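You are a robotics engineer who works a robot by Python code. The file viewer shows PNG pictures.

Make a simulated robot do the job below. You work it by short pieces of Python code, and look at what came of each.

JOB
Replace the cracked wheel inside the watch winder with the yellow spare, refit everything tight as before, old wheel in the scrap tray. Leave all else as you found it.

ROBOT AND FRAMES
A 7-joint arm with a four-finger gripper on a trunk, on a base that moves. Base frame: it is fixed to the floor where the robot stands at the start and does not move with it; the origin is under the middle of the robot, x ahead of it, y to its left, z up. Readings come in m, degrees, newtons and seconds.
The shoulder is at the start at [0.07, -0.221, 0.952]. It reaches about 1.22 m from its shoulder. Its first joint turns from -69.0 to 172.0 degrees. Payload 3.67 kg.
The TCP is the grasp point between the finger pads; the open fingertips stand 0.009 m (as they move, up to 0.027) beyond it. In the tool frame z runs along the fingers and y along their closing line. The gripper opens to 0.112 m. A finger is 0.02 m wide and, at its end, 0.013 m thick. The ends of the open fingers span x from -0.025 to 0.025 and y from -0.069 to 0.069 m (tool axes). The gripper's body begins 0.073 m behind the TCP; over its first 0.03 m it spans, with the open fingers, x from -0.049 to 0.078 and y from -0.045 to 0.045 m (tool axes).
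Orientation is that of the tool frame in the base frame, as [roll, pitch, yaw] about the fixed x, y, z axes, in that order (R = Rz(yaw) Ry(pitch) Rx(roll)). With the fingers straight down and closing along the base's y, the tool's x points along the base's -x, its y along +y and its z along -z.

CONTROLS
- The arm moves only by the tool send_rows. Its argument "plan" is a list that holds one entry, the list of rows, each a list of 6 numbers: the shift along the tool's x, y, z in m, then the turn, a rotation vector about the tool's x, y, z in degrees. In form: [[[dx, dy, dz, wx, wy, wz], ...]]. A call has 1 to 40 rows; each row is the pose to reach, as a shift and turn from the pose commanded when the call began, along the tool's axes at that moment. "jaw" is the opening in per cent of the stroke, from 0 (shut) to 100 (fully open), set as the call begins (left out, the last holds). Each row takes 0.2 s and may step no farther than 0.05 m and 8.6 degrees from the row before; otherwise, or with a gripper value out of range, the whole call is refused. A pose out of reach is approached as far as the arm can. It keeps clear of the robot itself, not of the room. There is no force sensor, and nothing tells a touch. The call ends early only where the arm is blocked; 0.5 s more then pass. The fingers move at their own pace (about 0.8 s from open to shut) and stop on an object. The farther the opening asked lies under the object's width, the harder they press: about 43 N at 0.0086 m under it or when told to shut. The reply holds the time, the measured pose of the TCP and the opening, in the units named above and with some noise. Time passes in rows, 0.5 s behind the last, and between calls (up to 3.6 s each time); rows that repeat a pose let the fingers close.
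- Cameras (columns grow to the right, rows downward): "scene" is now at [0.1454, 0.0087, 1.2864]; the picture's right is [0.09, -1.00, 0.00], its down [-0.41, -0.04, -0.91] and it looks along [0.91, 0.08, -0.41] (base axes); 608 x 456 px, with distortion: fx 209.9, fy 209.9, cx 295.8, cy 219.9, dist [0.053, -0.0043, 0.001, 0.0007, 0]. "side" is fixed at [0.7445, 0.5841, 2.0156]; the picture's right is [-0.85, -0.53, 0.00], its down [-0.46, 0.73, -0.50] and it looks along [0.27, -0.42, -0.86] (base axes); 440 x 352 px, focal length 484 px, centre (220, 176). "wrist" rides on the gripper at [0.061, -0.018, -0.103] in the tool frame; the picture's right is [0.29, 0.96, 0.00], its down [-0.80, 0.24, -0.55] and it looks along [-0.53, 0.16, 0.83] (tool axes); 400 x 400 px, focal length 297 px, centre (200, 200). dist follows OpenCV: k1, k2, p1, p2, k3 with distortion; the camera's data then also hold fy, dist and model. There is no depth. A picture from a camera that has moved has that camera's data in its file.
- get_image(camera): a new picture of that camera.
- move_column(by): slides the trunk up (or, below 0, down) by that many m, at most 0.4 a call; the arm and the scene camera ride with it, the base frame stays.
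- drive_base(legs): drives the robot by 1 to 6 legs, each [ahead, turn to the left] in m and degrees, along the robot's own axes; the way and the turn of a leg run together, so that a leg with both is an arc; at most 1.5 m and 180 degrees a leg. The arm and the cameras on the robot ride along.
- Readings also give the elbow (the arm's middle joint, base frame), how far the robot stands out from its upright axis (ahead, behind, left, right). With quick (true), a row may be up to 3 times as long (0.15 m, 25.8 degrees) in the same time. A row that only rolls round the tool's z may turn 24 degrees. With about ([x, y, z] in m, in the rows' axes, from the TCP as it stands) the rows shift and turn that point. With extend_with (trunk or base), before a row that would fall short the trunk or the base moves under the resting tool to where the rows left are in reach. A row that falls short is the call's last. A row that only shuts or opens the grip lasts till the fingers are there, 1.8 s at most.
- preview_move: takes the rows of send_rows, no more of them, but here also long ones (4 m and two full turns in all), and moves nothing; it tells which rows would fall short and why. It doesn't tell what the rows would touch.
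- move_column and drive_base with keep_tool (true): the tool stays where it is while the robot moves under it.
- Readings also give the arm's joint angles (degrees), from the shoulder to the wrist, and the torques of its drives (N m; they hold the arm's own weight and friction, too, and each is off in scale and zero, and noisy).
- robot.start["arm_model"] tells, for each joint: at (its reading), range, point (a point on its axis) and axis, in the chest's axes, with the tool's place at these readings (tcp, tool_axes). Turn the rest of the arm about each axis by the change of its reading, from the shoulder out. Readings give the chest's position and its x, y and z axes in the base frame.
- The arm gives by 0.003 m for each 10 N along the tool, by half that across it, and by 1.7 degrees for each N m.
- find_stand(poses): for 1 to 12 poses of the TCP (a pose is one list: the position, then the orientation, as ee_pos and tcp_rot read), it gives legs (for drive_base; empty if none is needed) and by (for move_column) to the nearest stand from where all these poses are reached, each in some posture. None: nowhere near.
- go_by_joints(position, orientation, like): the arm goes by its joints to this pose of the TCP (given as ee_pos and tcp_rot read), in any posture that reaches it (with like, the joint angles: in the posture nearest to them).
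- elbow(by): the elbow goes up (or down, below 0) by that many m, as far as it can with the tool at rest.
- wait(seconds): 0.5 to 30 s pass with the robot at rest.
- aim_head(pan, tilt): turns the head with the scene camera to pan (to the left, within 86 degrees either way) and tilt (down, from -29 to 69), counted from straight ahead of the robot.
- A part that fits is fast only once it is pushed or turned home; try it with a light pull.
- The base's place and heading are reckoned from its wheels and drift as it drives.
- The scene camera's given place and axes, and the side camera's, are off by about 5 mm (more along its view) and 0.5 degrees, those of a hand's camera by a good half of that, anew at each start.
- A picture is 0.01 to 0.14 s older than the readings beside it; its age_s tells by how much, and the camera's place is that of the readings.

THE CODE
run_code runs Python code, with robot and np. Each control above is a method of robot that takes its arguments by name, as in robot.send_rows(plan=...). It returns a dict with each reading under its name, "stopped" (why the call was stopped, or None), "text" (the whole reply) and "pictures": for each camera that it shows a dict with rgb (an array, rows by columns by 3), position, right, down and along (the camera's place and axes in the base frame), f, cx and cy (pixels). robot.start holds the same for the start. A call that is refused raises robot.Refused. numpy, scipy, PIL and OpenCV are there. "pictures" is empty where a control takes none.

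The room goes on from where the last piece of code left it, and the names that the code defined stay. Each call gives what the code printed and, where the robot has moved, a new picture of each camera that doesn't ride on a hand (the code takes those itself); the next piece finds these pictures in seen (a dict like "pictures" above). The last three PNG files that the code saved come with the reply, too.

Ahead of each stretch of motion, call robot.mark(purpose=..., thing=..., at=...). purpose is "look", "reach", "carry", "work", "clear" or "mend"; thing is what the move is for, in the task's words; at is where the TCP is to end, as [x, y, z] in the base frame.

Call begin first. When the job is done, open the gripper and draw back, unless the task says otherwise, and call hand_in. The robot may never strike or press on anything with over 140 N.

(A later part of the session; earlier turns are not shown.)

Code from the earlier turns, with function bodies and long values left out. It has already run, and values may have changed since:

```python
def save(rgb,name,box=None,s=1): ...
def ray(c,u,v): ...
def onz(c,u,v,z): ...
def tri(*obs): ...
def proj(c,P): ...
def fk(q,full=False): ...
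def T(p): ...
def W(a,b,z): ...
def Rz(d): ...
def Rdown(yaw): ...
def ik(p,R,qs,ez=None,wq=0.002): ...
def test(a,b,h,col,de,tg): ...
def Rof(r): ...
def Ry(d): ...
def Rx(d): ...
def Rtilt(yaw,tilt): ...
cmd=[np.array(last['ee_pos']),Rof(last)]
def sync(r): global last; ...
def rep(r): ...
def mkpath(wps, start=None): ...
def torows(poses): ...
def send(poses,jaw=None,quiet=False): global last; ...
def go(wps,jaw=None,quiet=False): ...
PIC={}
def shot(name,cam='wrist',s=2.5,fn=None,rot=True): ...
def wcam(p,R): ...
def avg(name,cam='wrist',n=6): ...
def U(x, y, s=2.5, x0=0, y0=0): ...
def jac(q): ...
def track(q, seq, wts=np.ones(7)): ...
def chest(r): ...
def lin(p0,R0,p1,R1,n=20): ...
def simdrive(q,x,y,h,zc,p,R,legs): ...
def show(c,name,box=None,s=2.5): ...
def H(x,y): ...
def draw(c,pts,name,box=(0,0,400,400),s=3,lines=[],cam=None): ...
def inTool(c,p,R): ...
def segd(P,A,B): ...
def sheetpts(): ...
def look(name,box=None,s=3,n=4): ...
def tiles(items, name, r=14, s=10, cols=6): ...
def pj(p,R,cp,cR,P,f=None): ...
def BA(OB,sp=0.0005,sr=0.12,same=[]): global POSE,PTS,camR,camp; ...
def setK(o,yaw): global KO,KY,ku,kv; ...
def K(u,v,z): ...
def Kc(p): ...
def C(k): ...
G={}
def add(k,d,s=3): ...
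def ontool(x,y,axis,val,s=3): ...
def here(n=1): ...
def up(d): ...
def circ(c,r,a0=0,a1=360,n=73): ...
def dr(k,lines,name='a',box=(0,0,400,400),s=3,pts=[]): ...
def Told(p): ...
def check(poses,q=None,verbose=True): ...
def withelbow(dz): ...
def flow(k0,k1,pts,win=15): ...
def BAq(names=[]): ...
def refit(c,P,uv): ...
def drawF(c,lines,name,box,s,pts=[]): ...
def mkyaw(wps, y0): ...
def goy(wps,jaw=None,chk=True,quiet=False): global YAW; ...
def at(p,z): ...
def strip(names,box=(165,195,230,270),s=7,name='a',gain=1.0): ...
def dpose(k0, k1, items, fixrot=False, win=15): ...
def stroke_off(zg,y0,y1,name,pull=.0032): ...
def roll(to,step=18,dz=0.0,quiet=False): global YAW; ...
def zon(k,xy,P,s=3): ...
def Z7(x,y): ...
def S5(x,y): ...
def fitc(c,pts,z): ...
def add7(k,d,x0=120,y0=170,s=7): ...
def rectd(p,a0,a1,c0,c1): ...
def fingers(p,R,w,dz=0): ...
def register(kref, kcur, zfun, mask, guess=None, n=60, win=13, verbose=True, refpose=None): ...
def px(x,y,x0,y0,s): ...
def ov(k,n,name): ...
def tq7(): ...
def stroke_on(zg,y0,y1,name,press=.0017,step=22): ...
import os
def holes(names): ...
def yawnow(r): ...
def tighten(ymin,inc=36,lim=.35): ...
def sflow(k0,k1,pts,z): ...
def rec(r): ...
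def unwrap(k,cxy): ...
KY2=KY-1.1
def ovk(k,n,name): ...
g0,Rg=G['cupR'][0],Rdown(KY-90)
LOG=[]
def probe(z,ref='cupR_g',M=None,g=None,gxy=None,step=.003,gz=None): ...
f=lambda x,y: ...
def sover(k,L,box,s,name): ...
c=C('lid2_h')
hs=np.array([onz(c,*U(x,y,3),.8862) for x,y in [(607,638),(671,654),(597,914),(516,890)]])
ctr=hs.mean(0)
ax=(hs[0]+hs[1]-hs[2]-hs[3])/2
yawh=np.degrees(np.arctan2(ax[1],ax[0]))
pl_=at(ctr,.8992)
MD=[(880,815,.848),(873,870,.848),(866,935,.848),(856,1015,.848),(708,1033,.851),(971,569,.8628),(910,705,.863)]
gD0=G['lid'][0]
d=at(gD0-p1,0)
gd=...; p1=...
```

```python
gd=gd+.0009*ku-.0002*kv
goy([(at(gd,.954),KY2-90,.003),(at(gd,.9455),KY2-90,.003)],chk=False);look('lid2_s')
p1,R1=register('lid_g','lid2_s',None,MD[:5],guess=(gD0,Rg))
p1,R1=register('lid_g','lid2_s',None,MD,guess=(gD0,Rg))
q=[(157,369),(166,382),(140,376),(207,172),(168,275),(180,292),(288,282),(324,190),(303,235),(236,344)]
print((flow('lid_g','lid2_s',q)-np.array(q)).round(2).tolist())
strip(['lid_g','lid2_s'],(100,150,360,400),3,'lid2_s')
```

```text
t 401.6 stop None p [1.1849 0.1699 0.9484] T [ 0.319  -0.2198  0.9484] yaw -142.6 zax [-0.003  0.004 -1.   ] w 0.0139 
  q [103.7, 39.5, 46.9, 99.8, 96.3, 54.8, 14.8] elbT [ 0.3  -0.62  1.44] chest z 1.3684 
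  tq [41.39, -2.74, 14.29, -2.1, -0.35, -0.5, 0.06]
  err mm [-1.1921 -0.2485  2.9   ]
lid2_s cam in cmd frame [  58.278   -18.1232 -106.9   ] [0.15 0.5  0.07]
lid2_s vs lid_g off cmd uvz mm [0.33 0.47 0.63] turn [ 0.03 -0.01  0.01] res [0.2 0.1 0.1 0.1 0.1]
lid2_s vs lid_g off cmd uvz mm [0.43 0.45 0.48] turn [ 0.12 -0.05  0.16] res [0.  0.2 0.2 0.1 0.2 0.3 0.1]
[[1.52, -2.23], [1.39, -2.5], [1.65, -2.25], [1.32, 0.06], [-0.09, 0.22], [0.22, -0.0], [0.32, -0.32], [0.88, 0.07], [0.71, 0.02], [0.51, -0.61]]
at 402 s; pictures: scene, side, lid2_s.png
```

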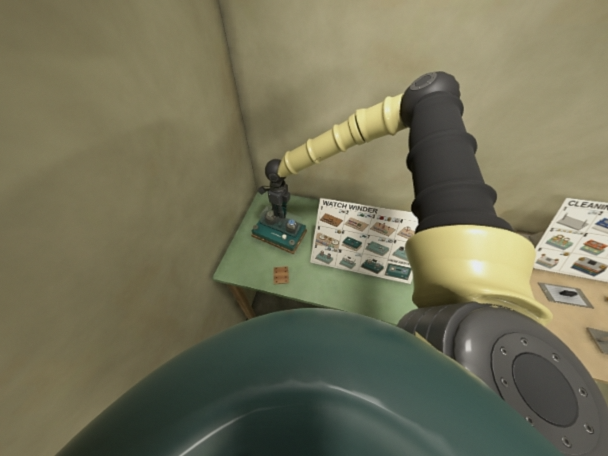

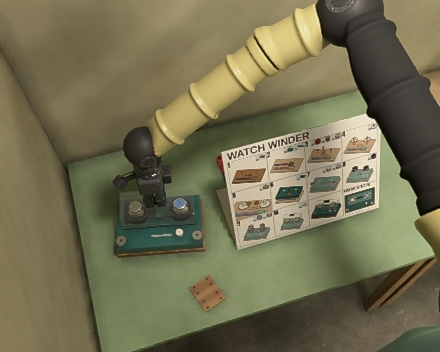

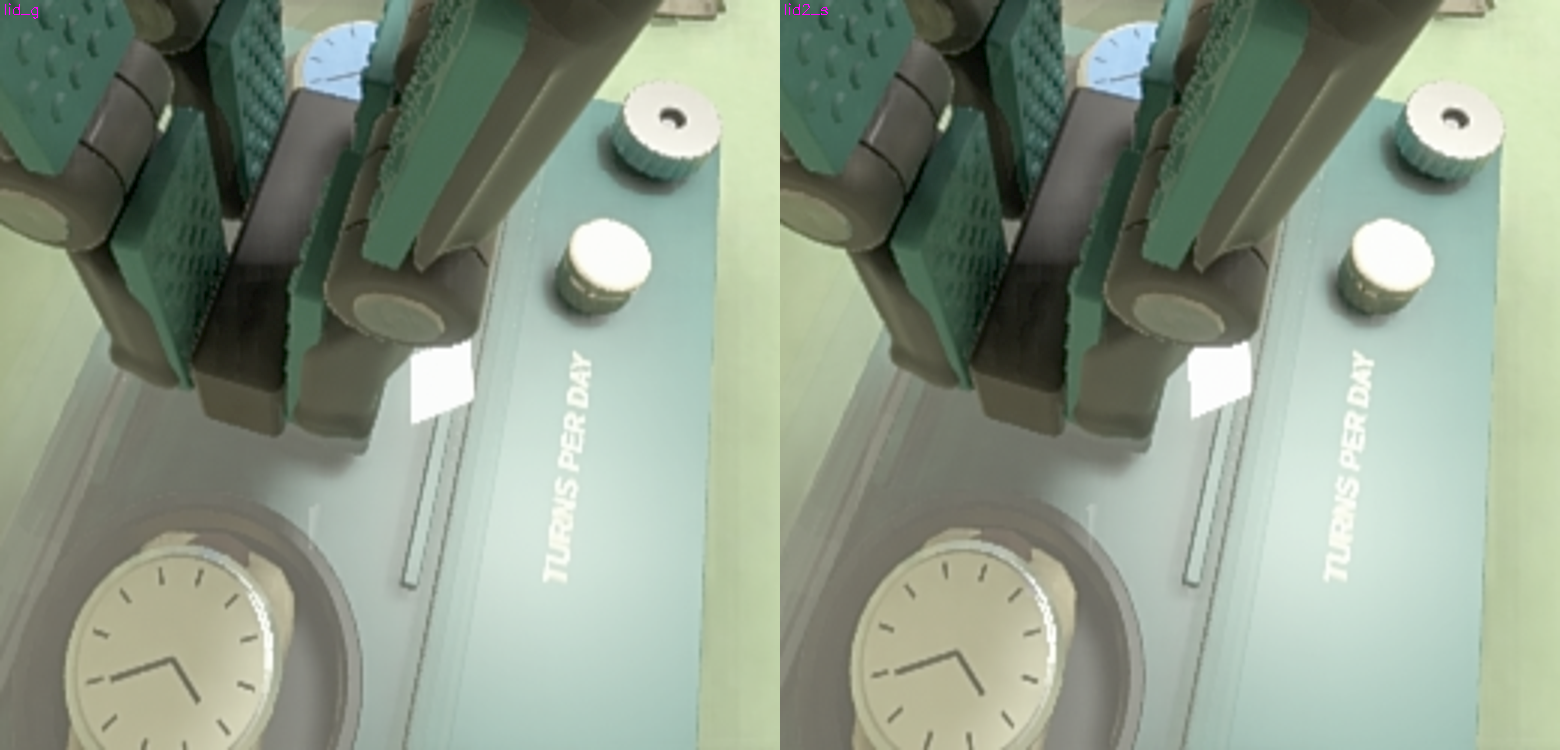

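```python
robot.mark(purpose='work',thing='clear lid',at=list(map(float,gd)))
print(PIC['lid_g']['tcp'][0][2],PIC['v4']['tcp'][0][2],PIC['lid_l']['cmd'][0][2],PIC['lid_l']['tcp'][0][2],PIC['lid2_s']['tcp'][0][2])
register('lid_g','v4',None,MD[:5]);register('lid_g','lid_l',None,MD[:5])
kw=dict(ref='lid_g',M=MD,g=gD0,gxy=gd)
h,lag=probe(.9425,**kw)
n=LOG[-1][0];print((flow('lid_g',n,q[4:6])-np.array(q[4:6])).round(2).tolist())
strip(['lid_g','lid2_s',n],(150,255,270,400),5,'a',gain=1.1)
```

```text
0.9477884874348744 0.9476058917036769 0.963 0.9612341436979799 0.9477260275405943
v4 vs lid_g off cmd uvz mm [-0.58  0.01 -0.28] turn [0.   0.   0.22] res [0.1 0.1 0.1 0.1 0.1]
lid_l vs lid_g off cmd uvz mm [-0.63 -0.26  0.  ] turn [ 0.02  0.01 -0.07] res [0.1 0.1 0.  0.  0.1]
pr9 cmd 0.9425 above seat 0.46 lag 5.96 (read 5.12) uv 0.42 0.51 tq1 36.5 tq3 12.4 None
[[-0.09, 0.23], [0.32, 0.06]]
at 402 s; pictures: scene, side, a.png
```

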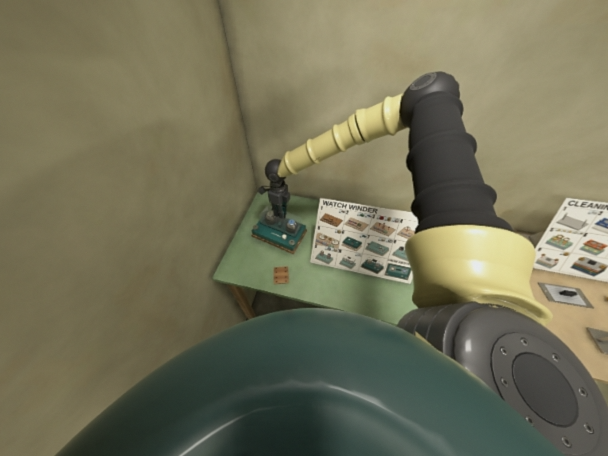

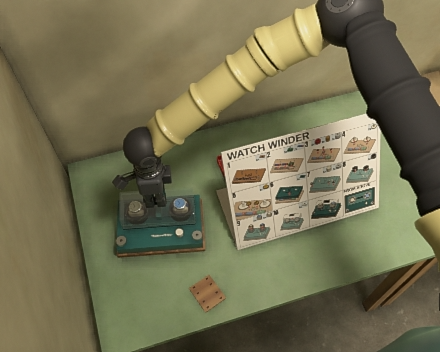

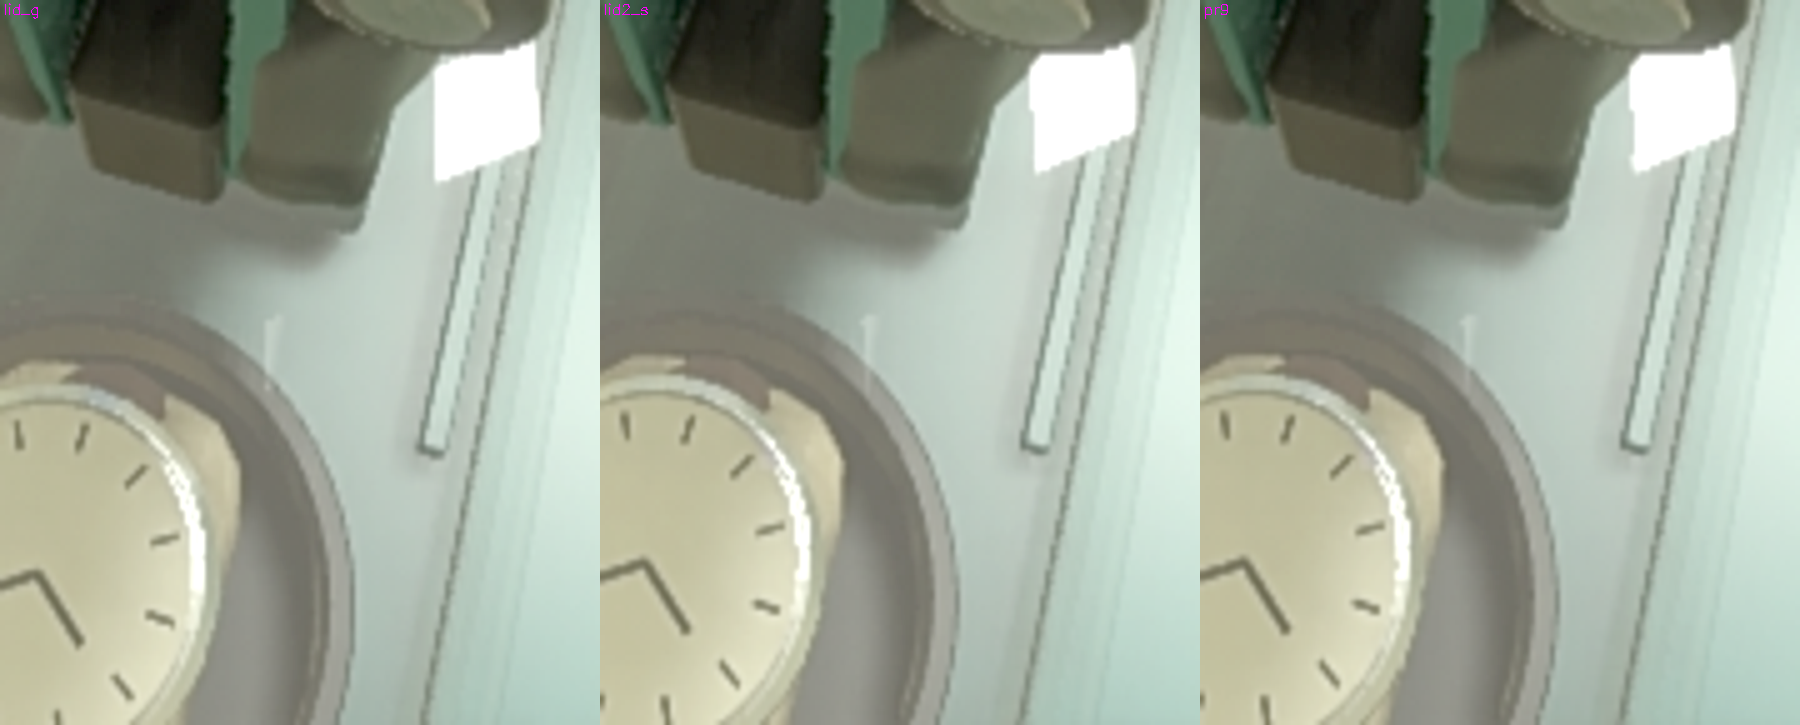

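```python
fin=W(.20,-.21,1.07)
robot.mark(purpose='clear',thing='clear lid',at=list(map(float,fin)))
goy([(at(gd,.9485),KY2-90,.004)],chk=False,quiet=True)
send(here(1),jaw=27,quiet=True);look('lid2_r')
p1,R1=register('v4','lid2_r',None,MD,guess=(gD0,Rg))
qq=[(198,179),(221,184),(192,278),(163,270),(167,286),(192,293)]
print((flow('v4','lid2_r',qq)-np.array(qq)).round(2).tolist())
strip(['v4','lid2_r'],(40,140,360,400),3,'lid2_r')
goy([(at(gd,1.02),KY2-90,.03,.03),(fin,KY2-90,.035)],jaw=100)
look('fin')
a=avg('s14','side');save(a['rgb'],'a.png',(60,110,300,350),5)
```

```text
lid2_r cam in cmd frame [  57.2357  -17.9146 -103.1   ] [0.24 0.58 0.13]
lid2_r vs v4 off cmd uvz mm [1.58 0.15 0.58] turn [ 0.07 -0.02  0.01] res [0.1 0.2 0.1 0.1 0.2 0.1 0.3]
[[2.54, 0.82], [2.55, 0.86], [3.32, 2.44], [3.46, 2.08], [3.0, 1.52], [2.91, 1.57]]
rows 7 q end [115.  39.  50. 116.  98.  61.  28.] margin [ 55.  62.  97.  28.  65.  54. 144.] sheet clear upper/fore/hand [0.239 0.15  0.114] elbow z min 1.45
t 405.7 stop None p [1.0981 0.2531 1.0682] T [ 0.1991 -0.2115  1.0682] yaw -142.6 zax [-0.004 -0.003 -1.   ] w 0.1115 
  q [114.7, 39.2, 49.6, 116.2, 98.0, 60.8, 28.7] elbT [ 0.28 -0.62  1.52] chest z 1.3672 
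  tq [39.07, -4.79, 17.43, -2.07, 0.23, -0.35, -0.1]
  err mm [-1.6848 -0.5556 -1.8   ]
fin cam in cmd frame [  57.8034  -18.4783 -102.2   ] [-0.02  0.38  0.12]
at 406 s; pictures: scene, side, lid2_r.png, fin.png, a.png
```

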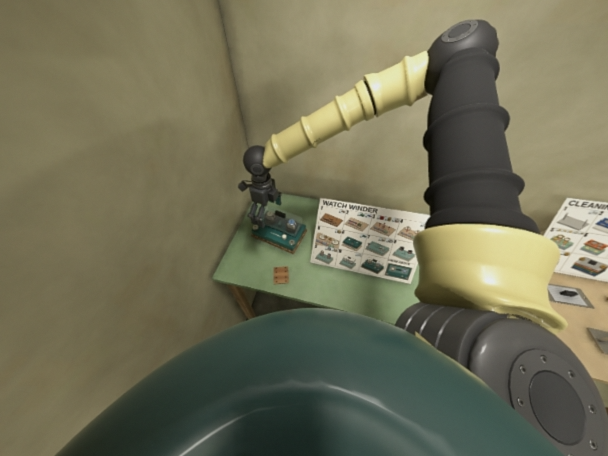

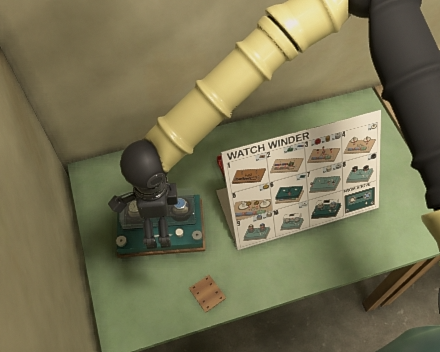

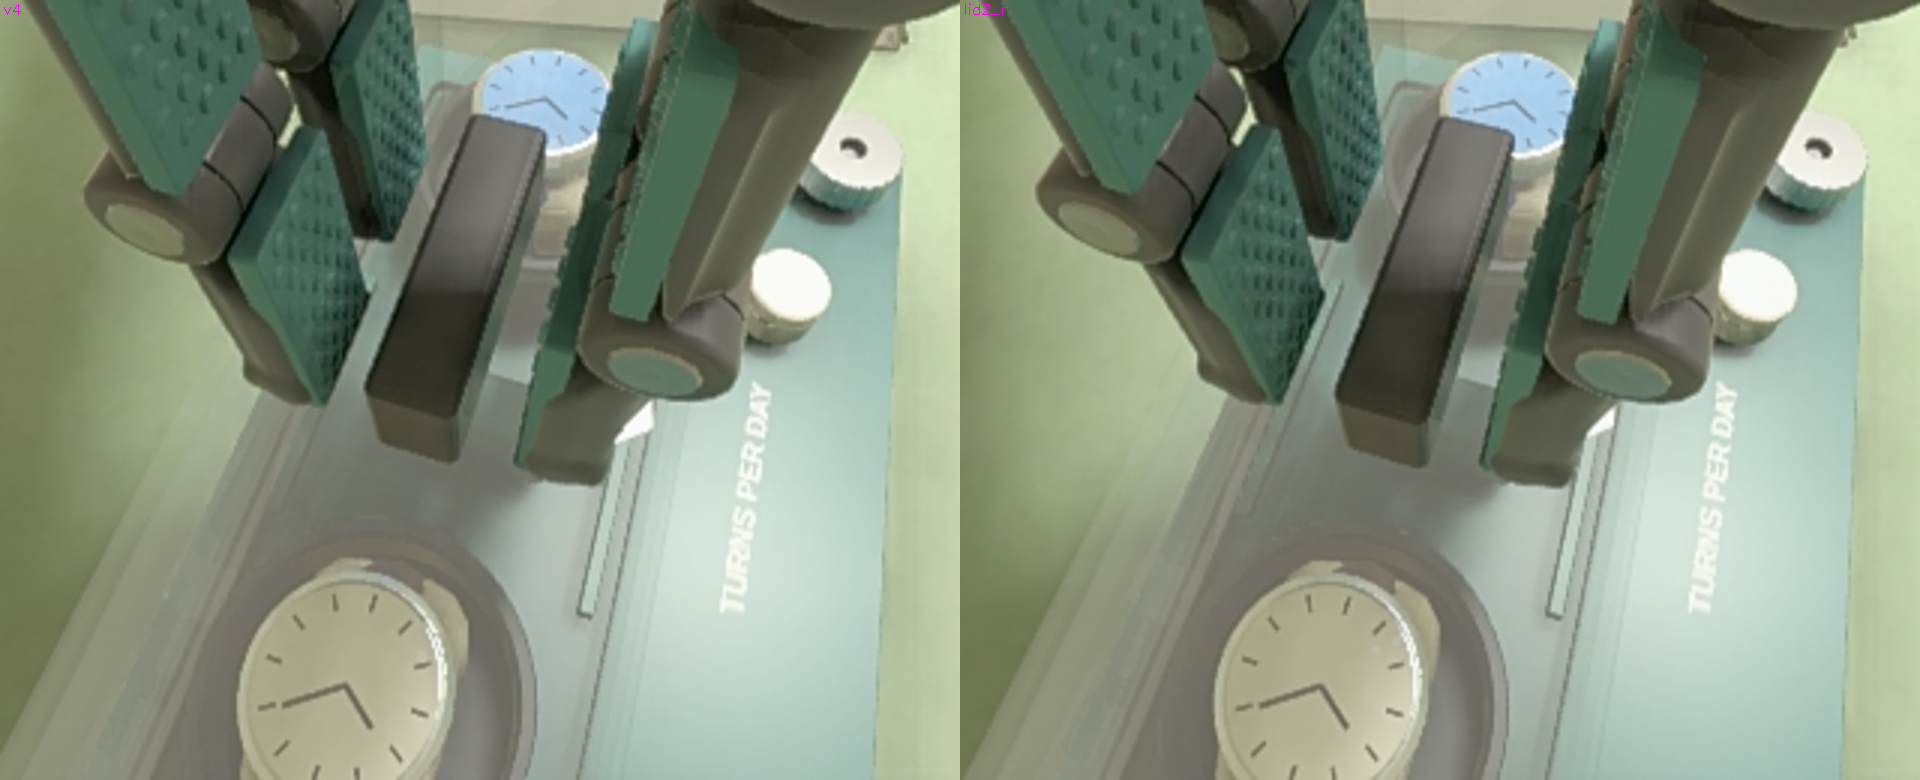

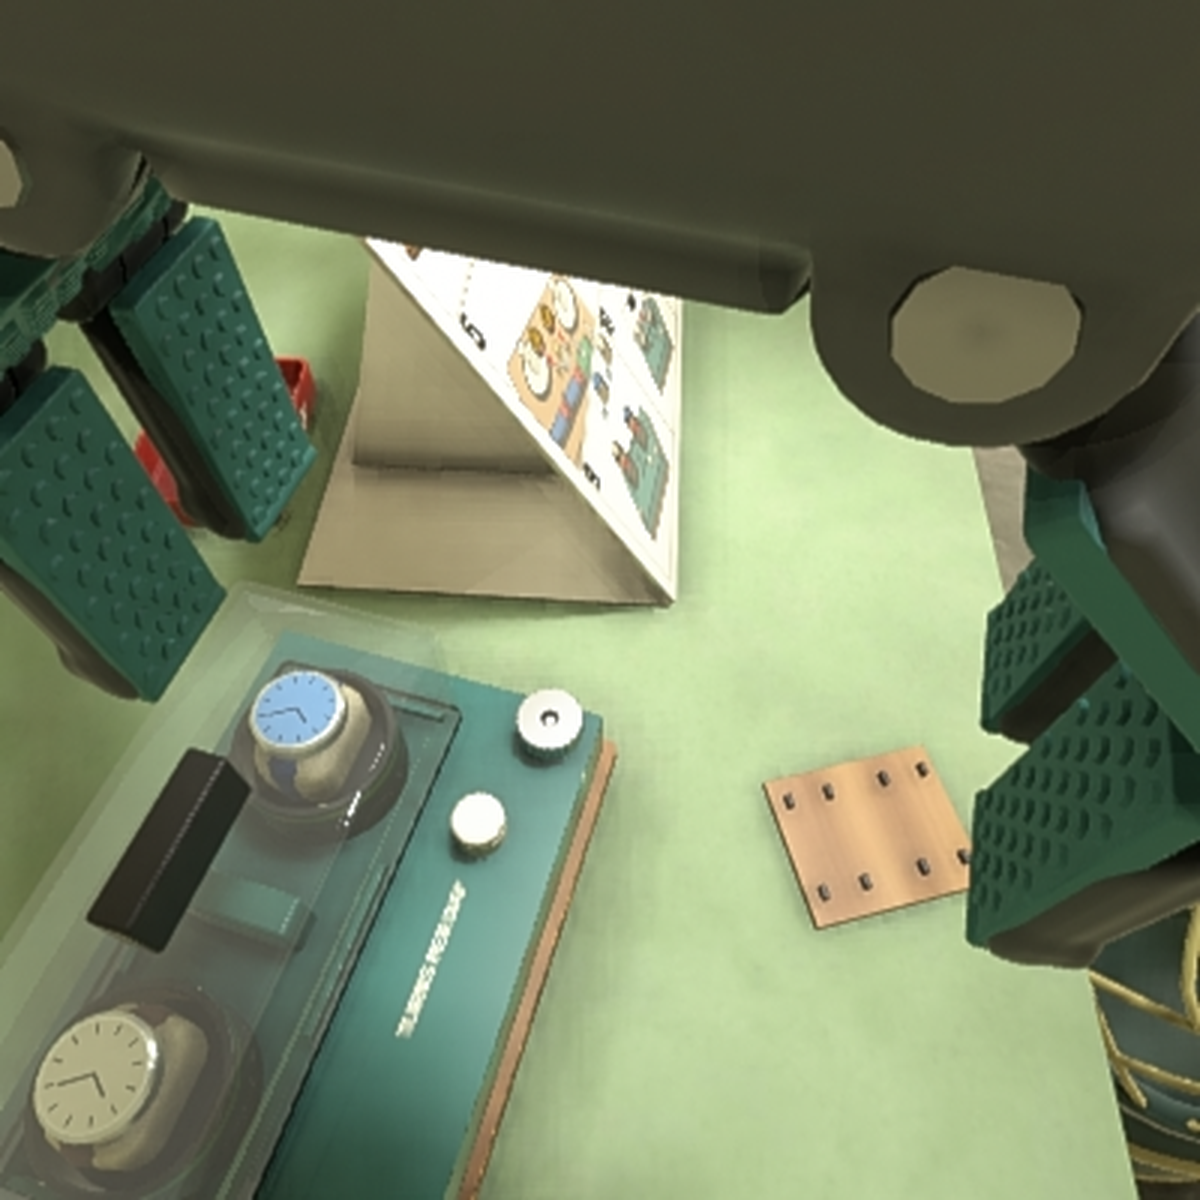

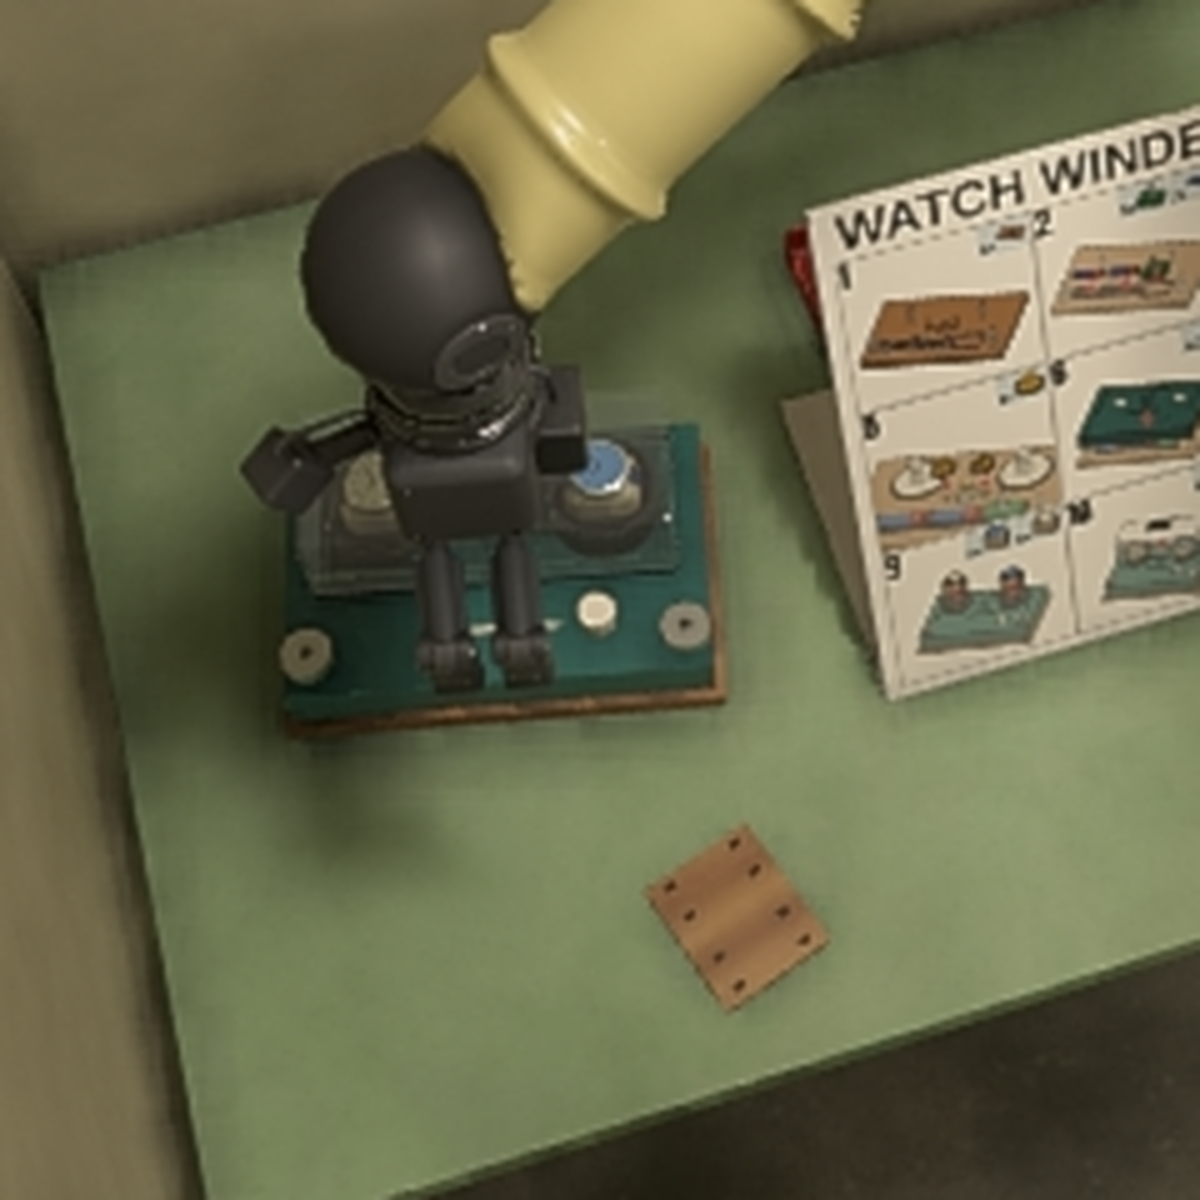

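```python
s0=robot.start['pictures']['side']['rgb']
save(np.hstack([s0,PIC['s14']['rgb']]),'a.png',None,2.2)
strip(['sp_6','v12'],(0,70,200,160),5,'b',gain=1.1)
```

```text
at 406 s; pictures: a.png, b.png
```

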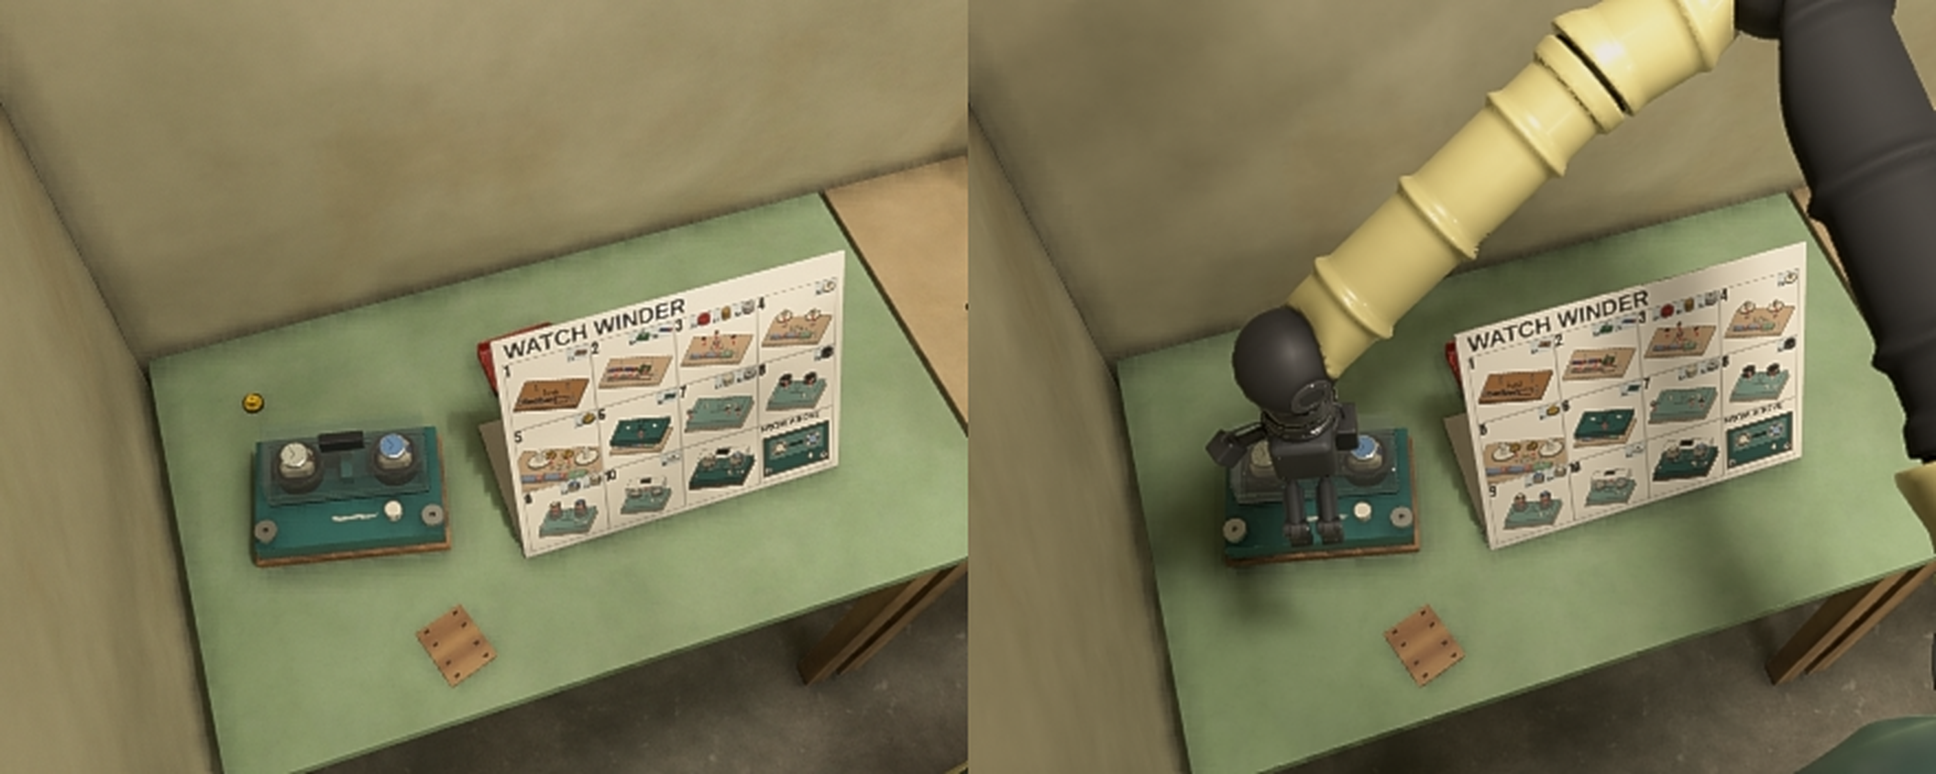

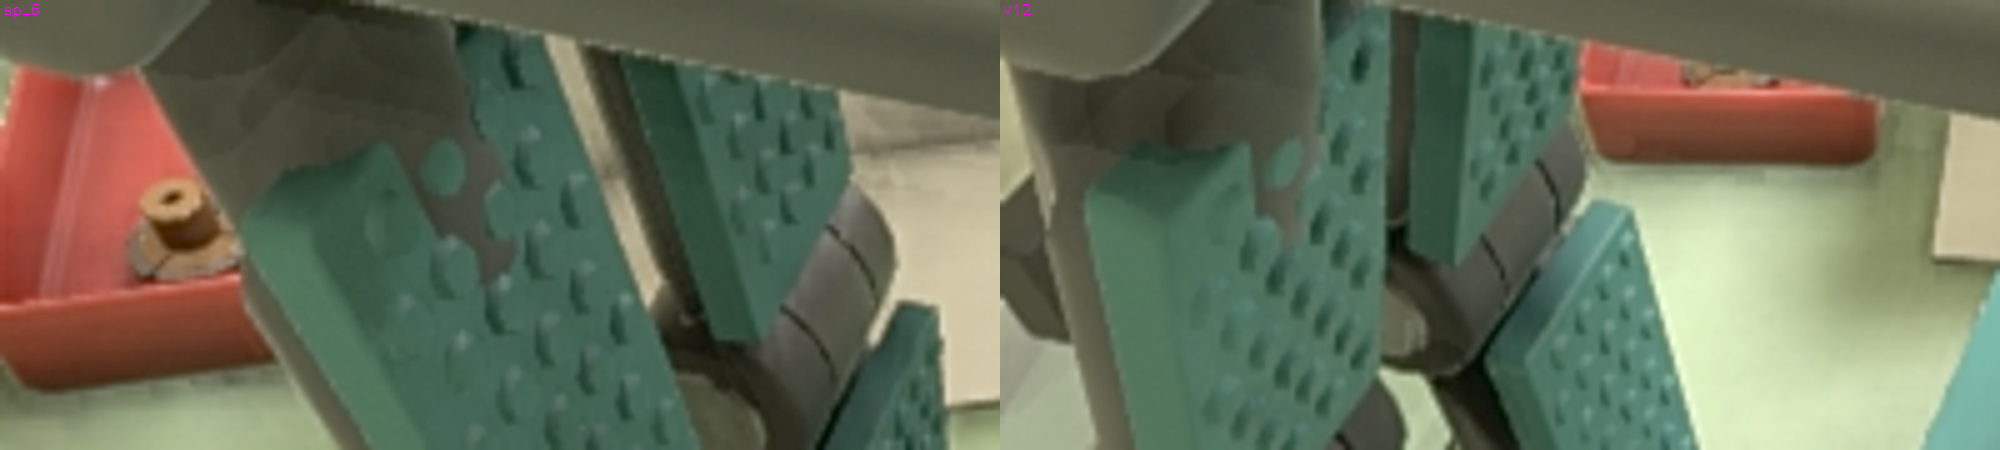

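Request:
hand_in()

```text
Handed in.
```

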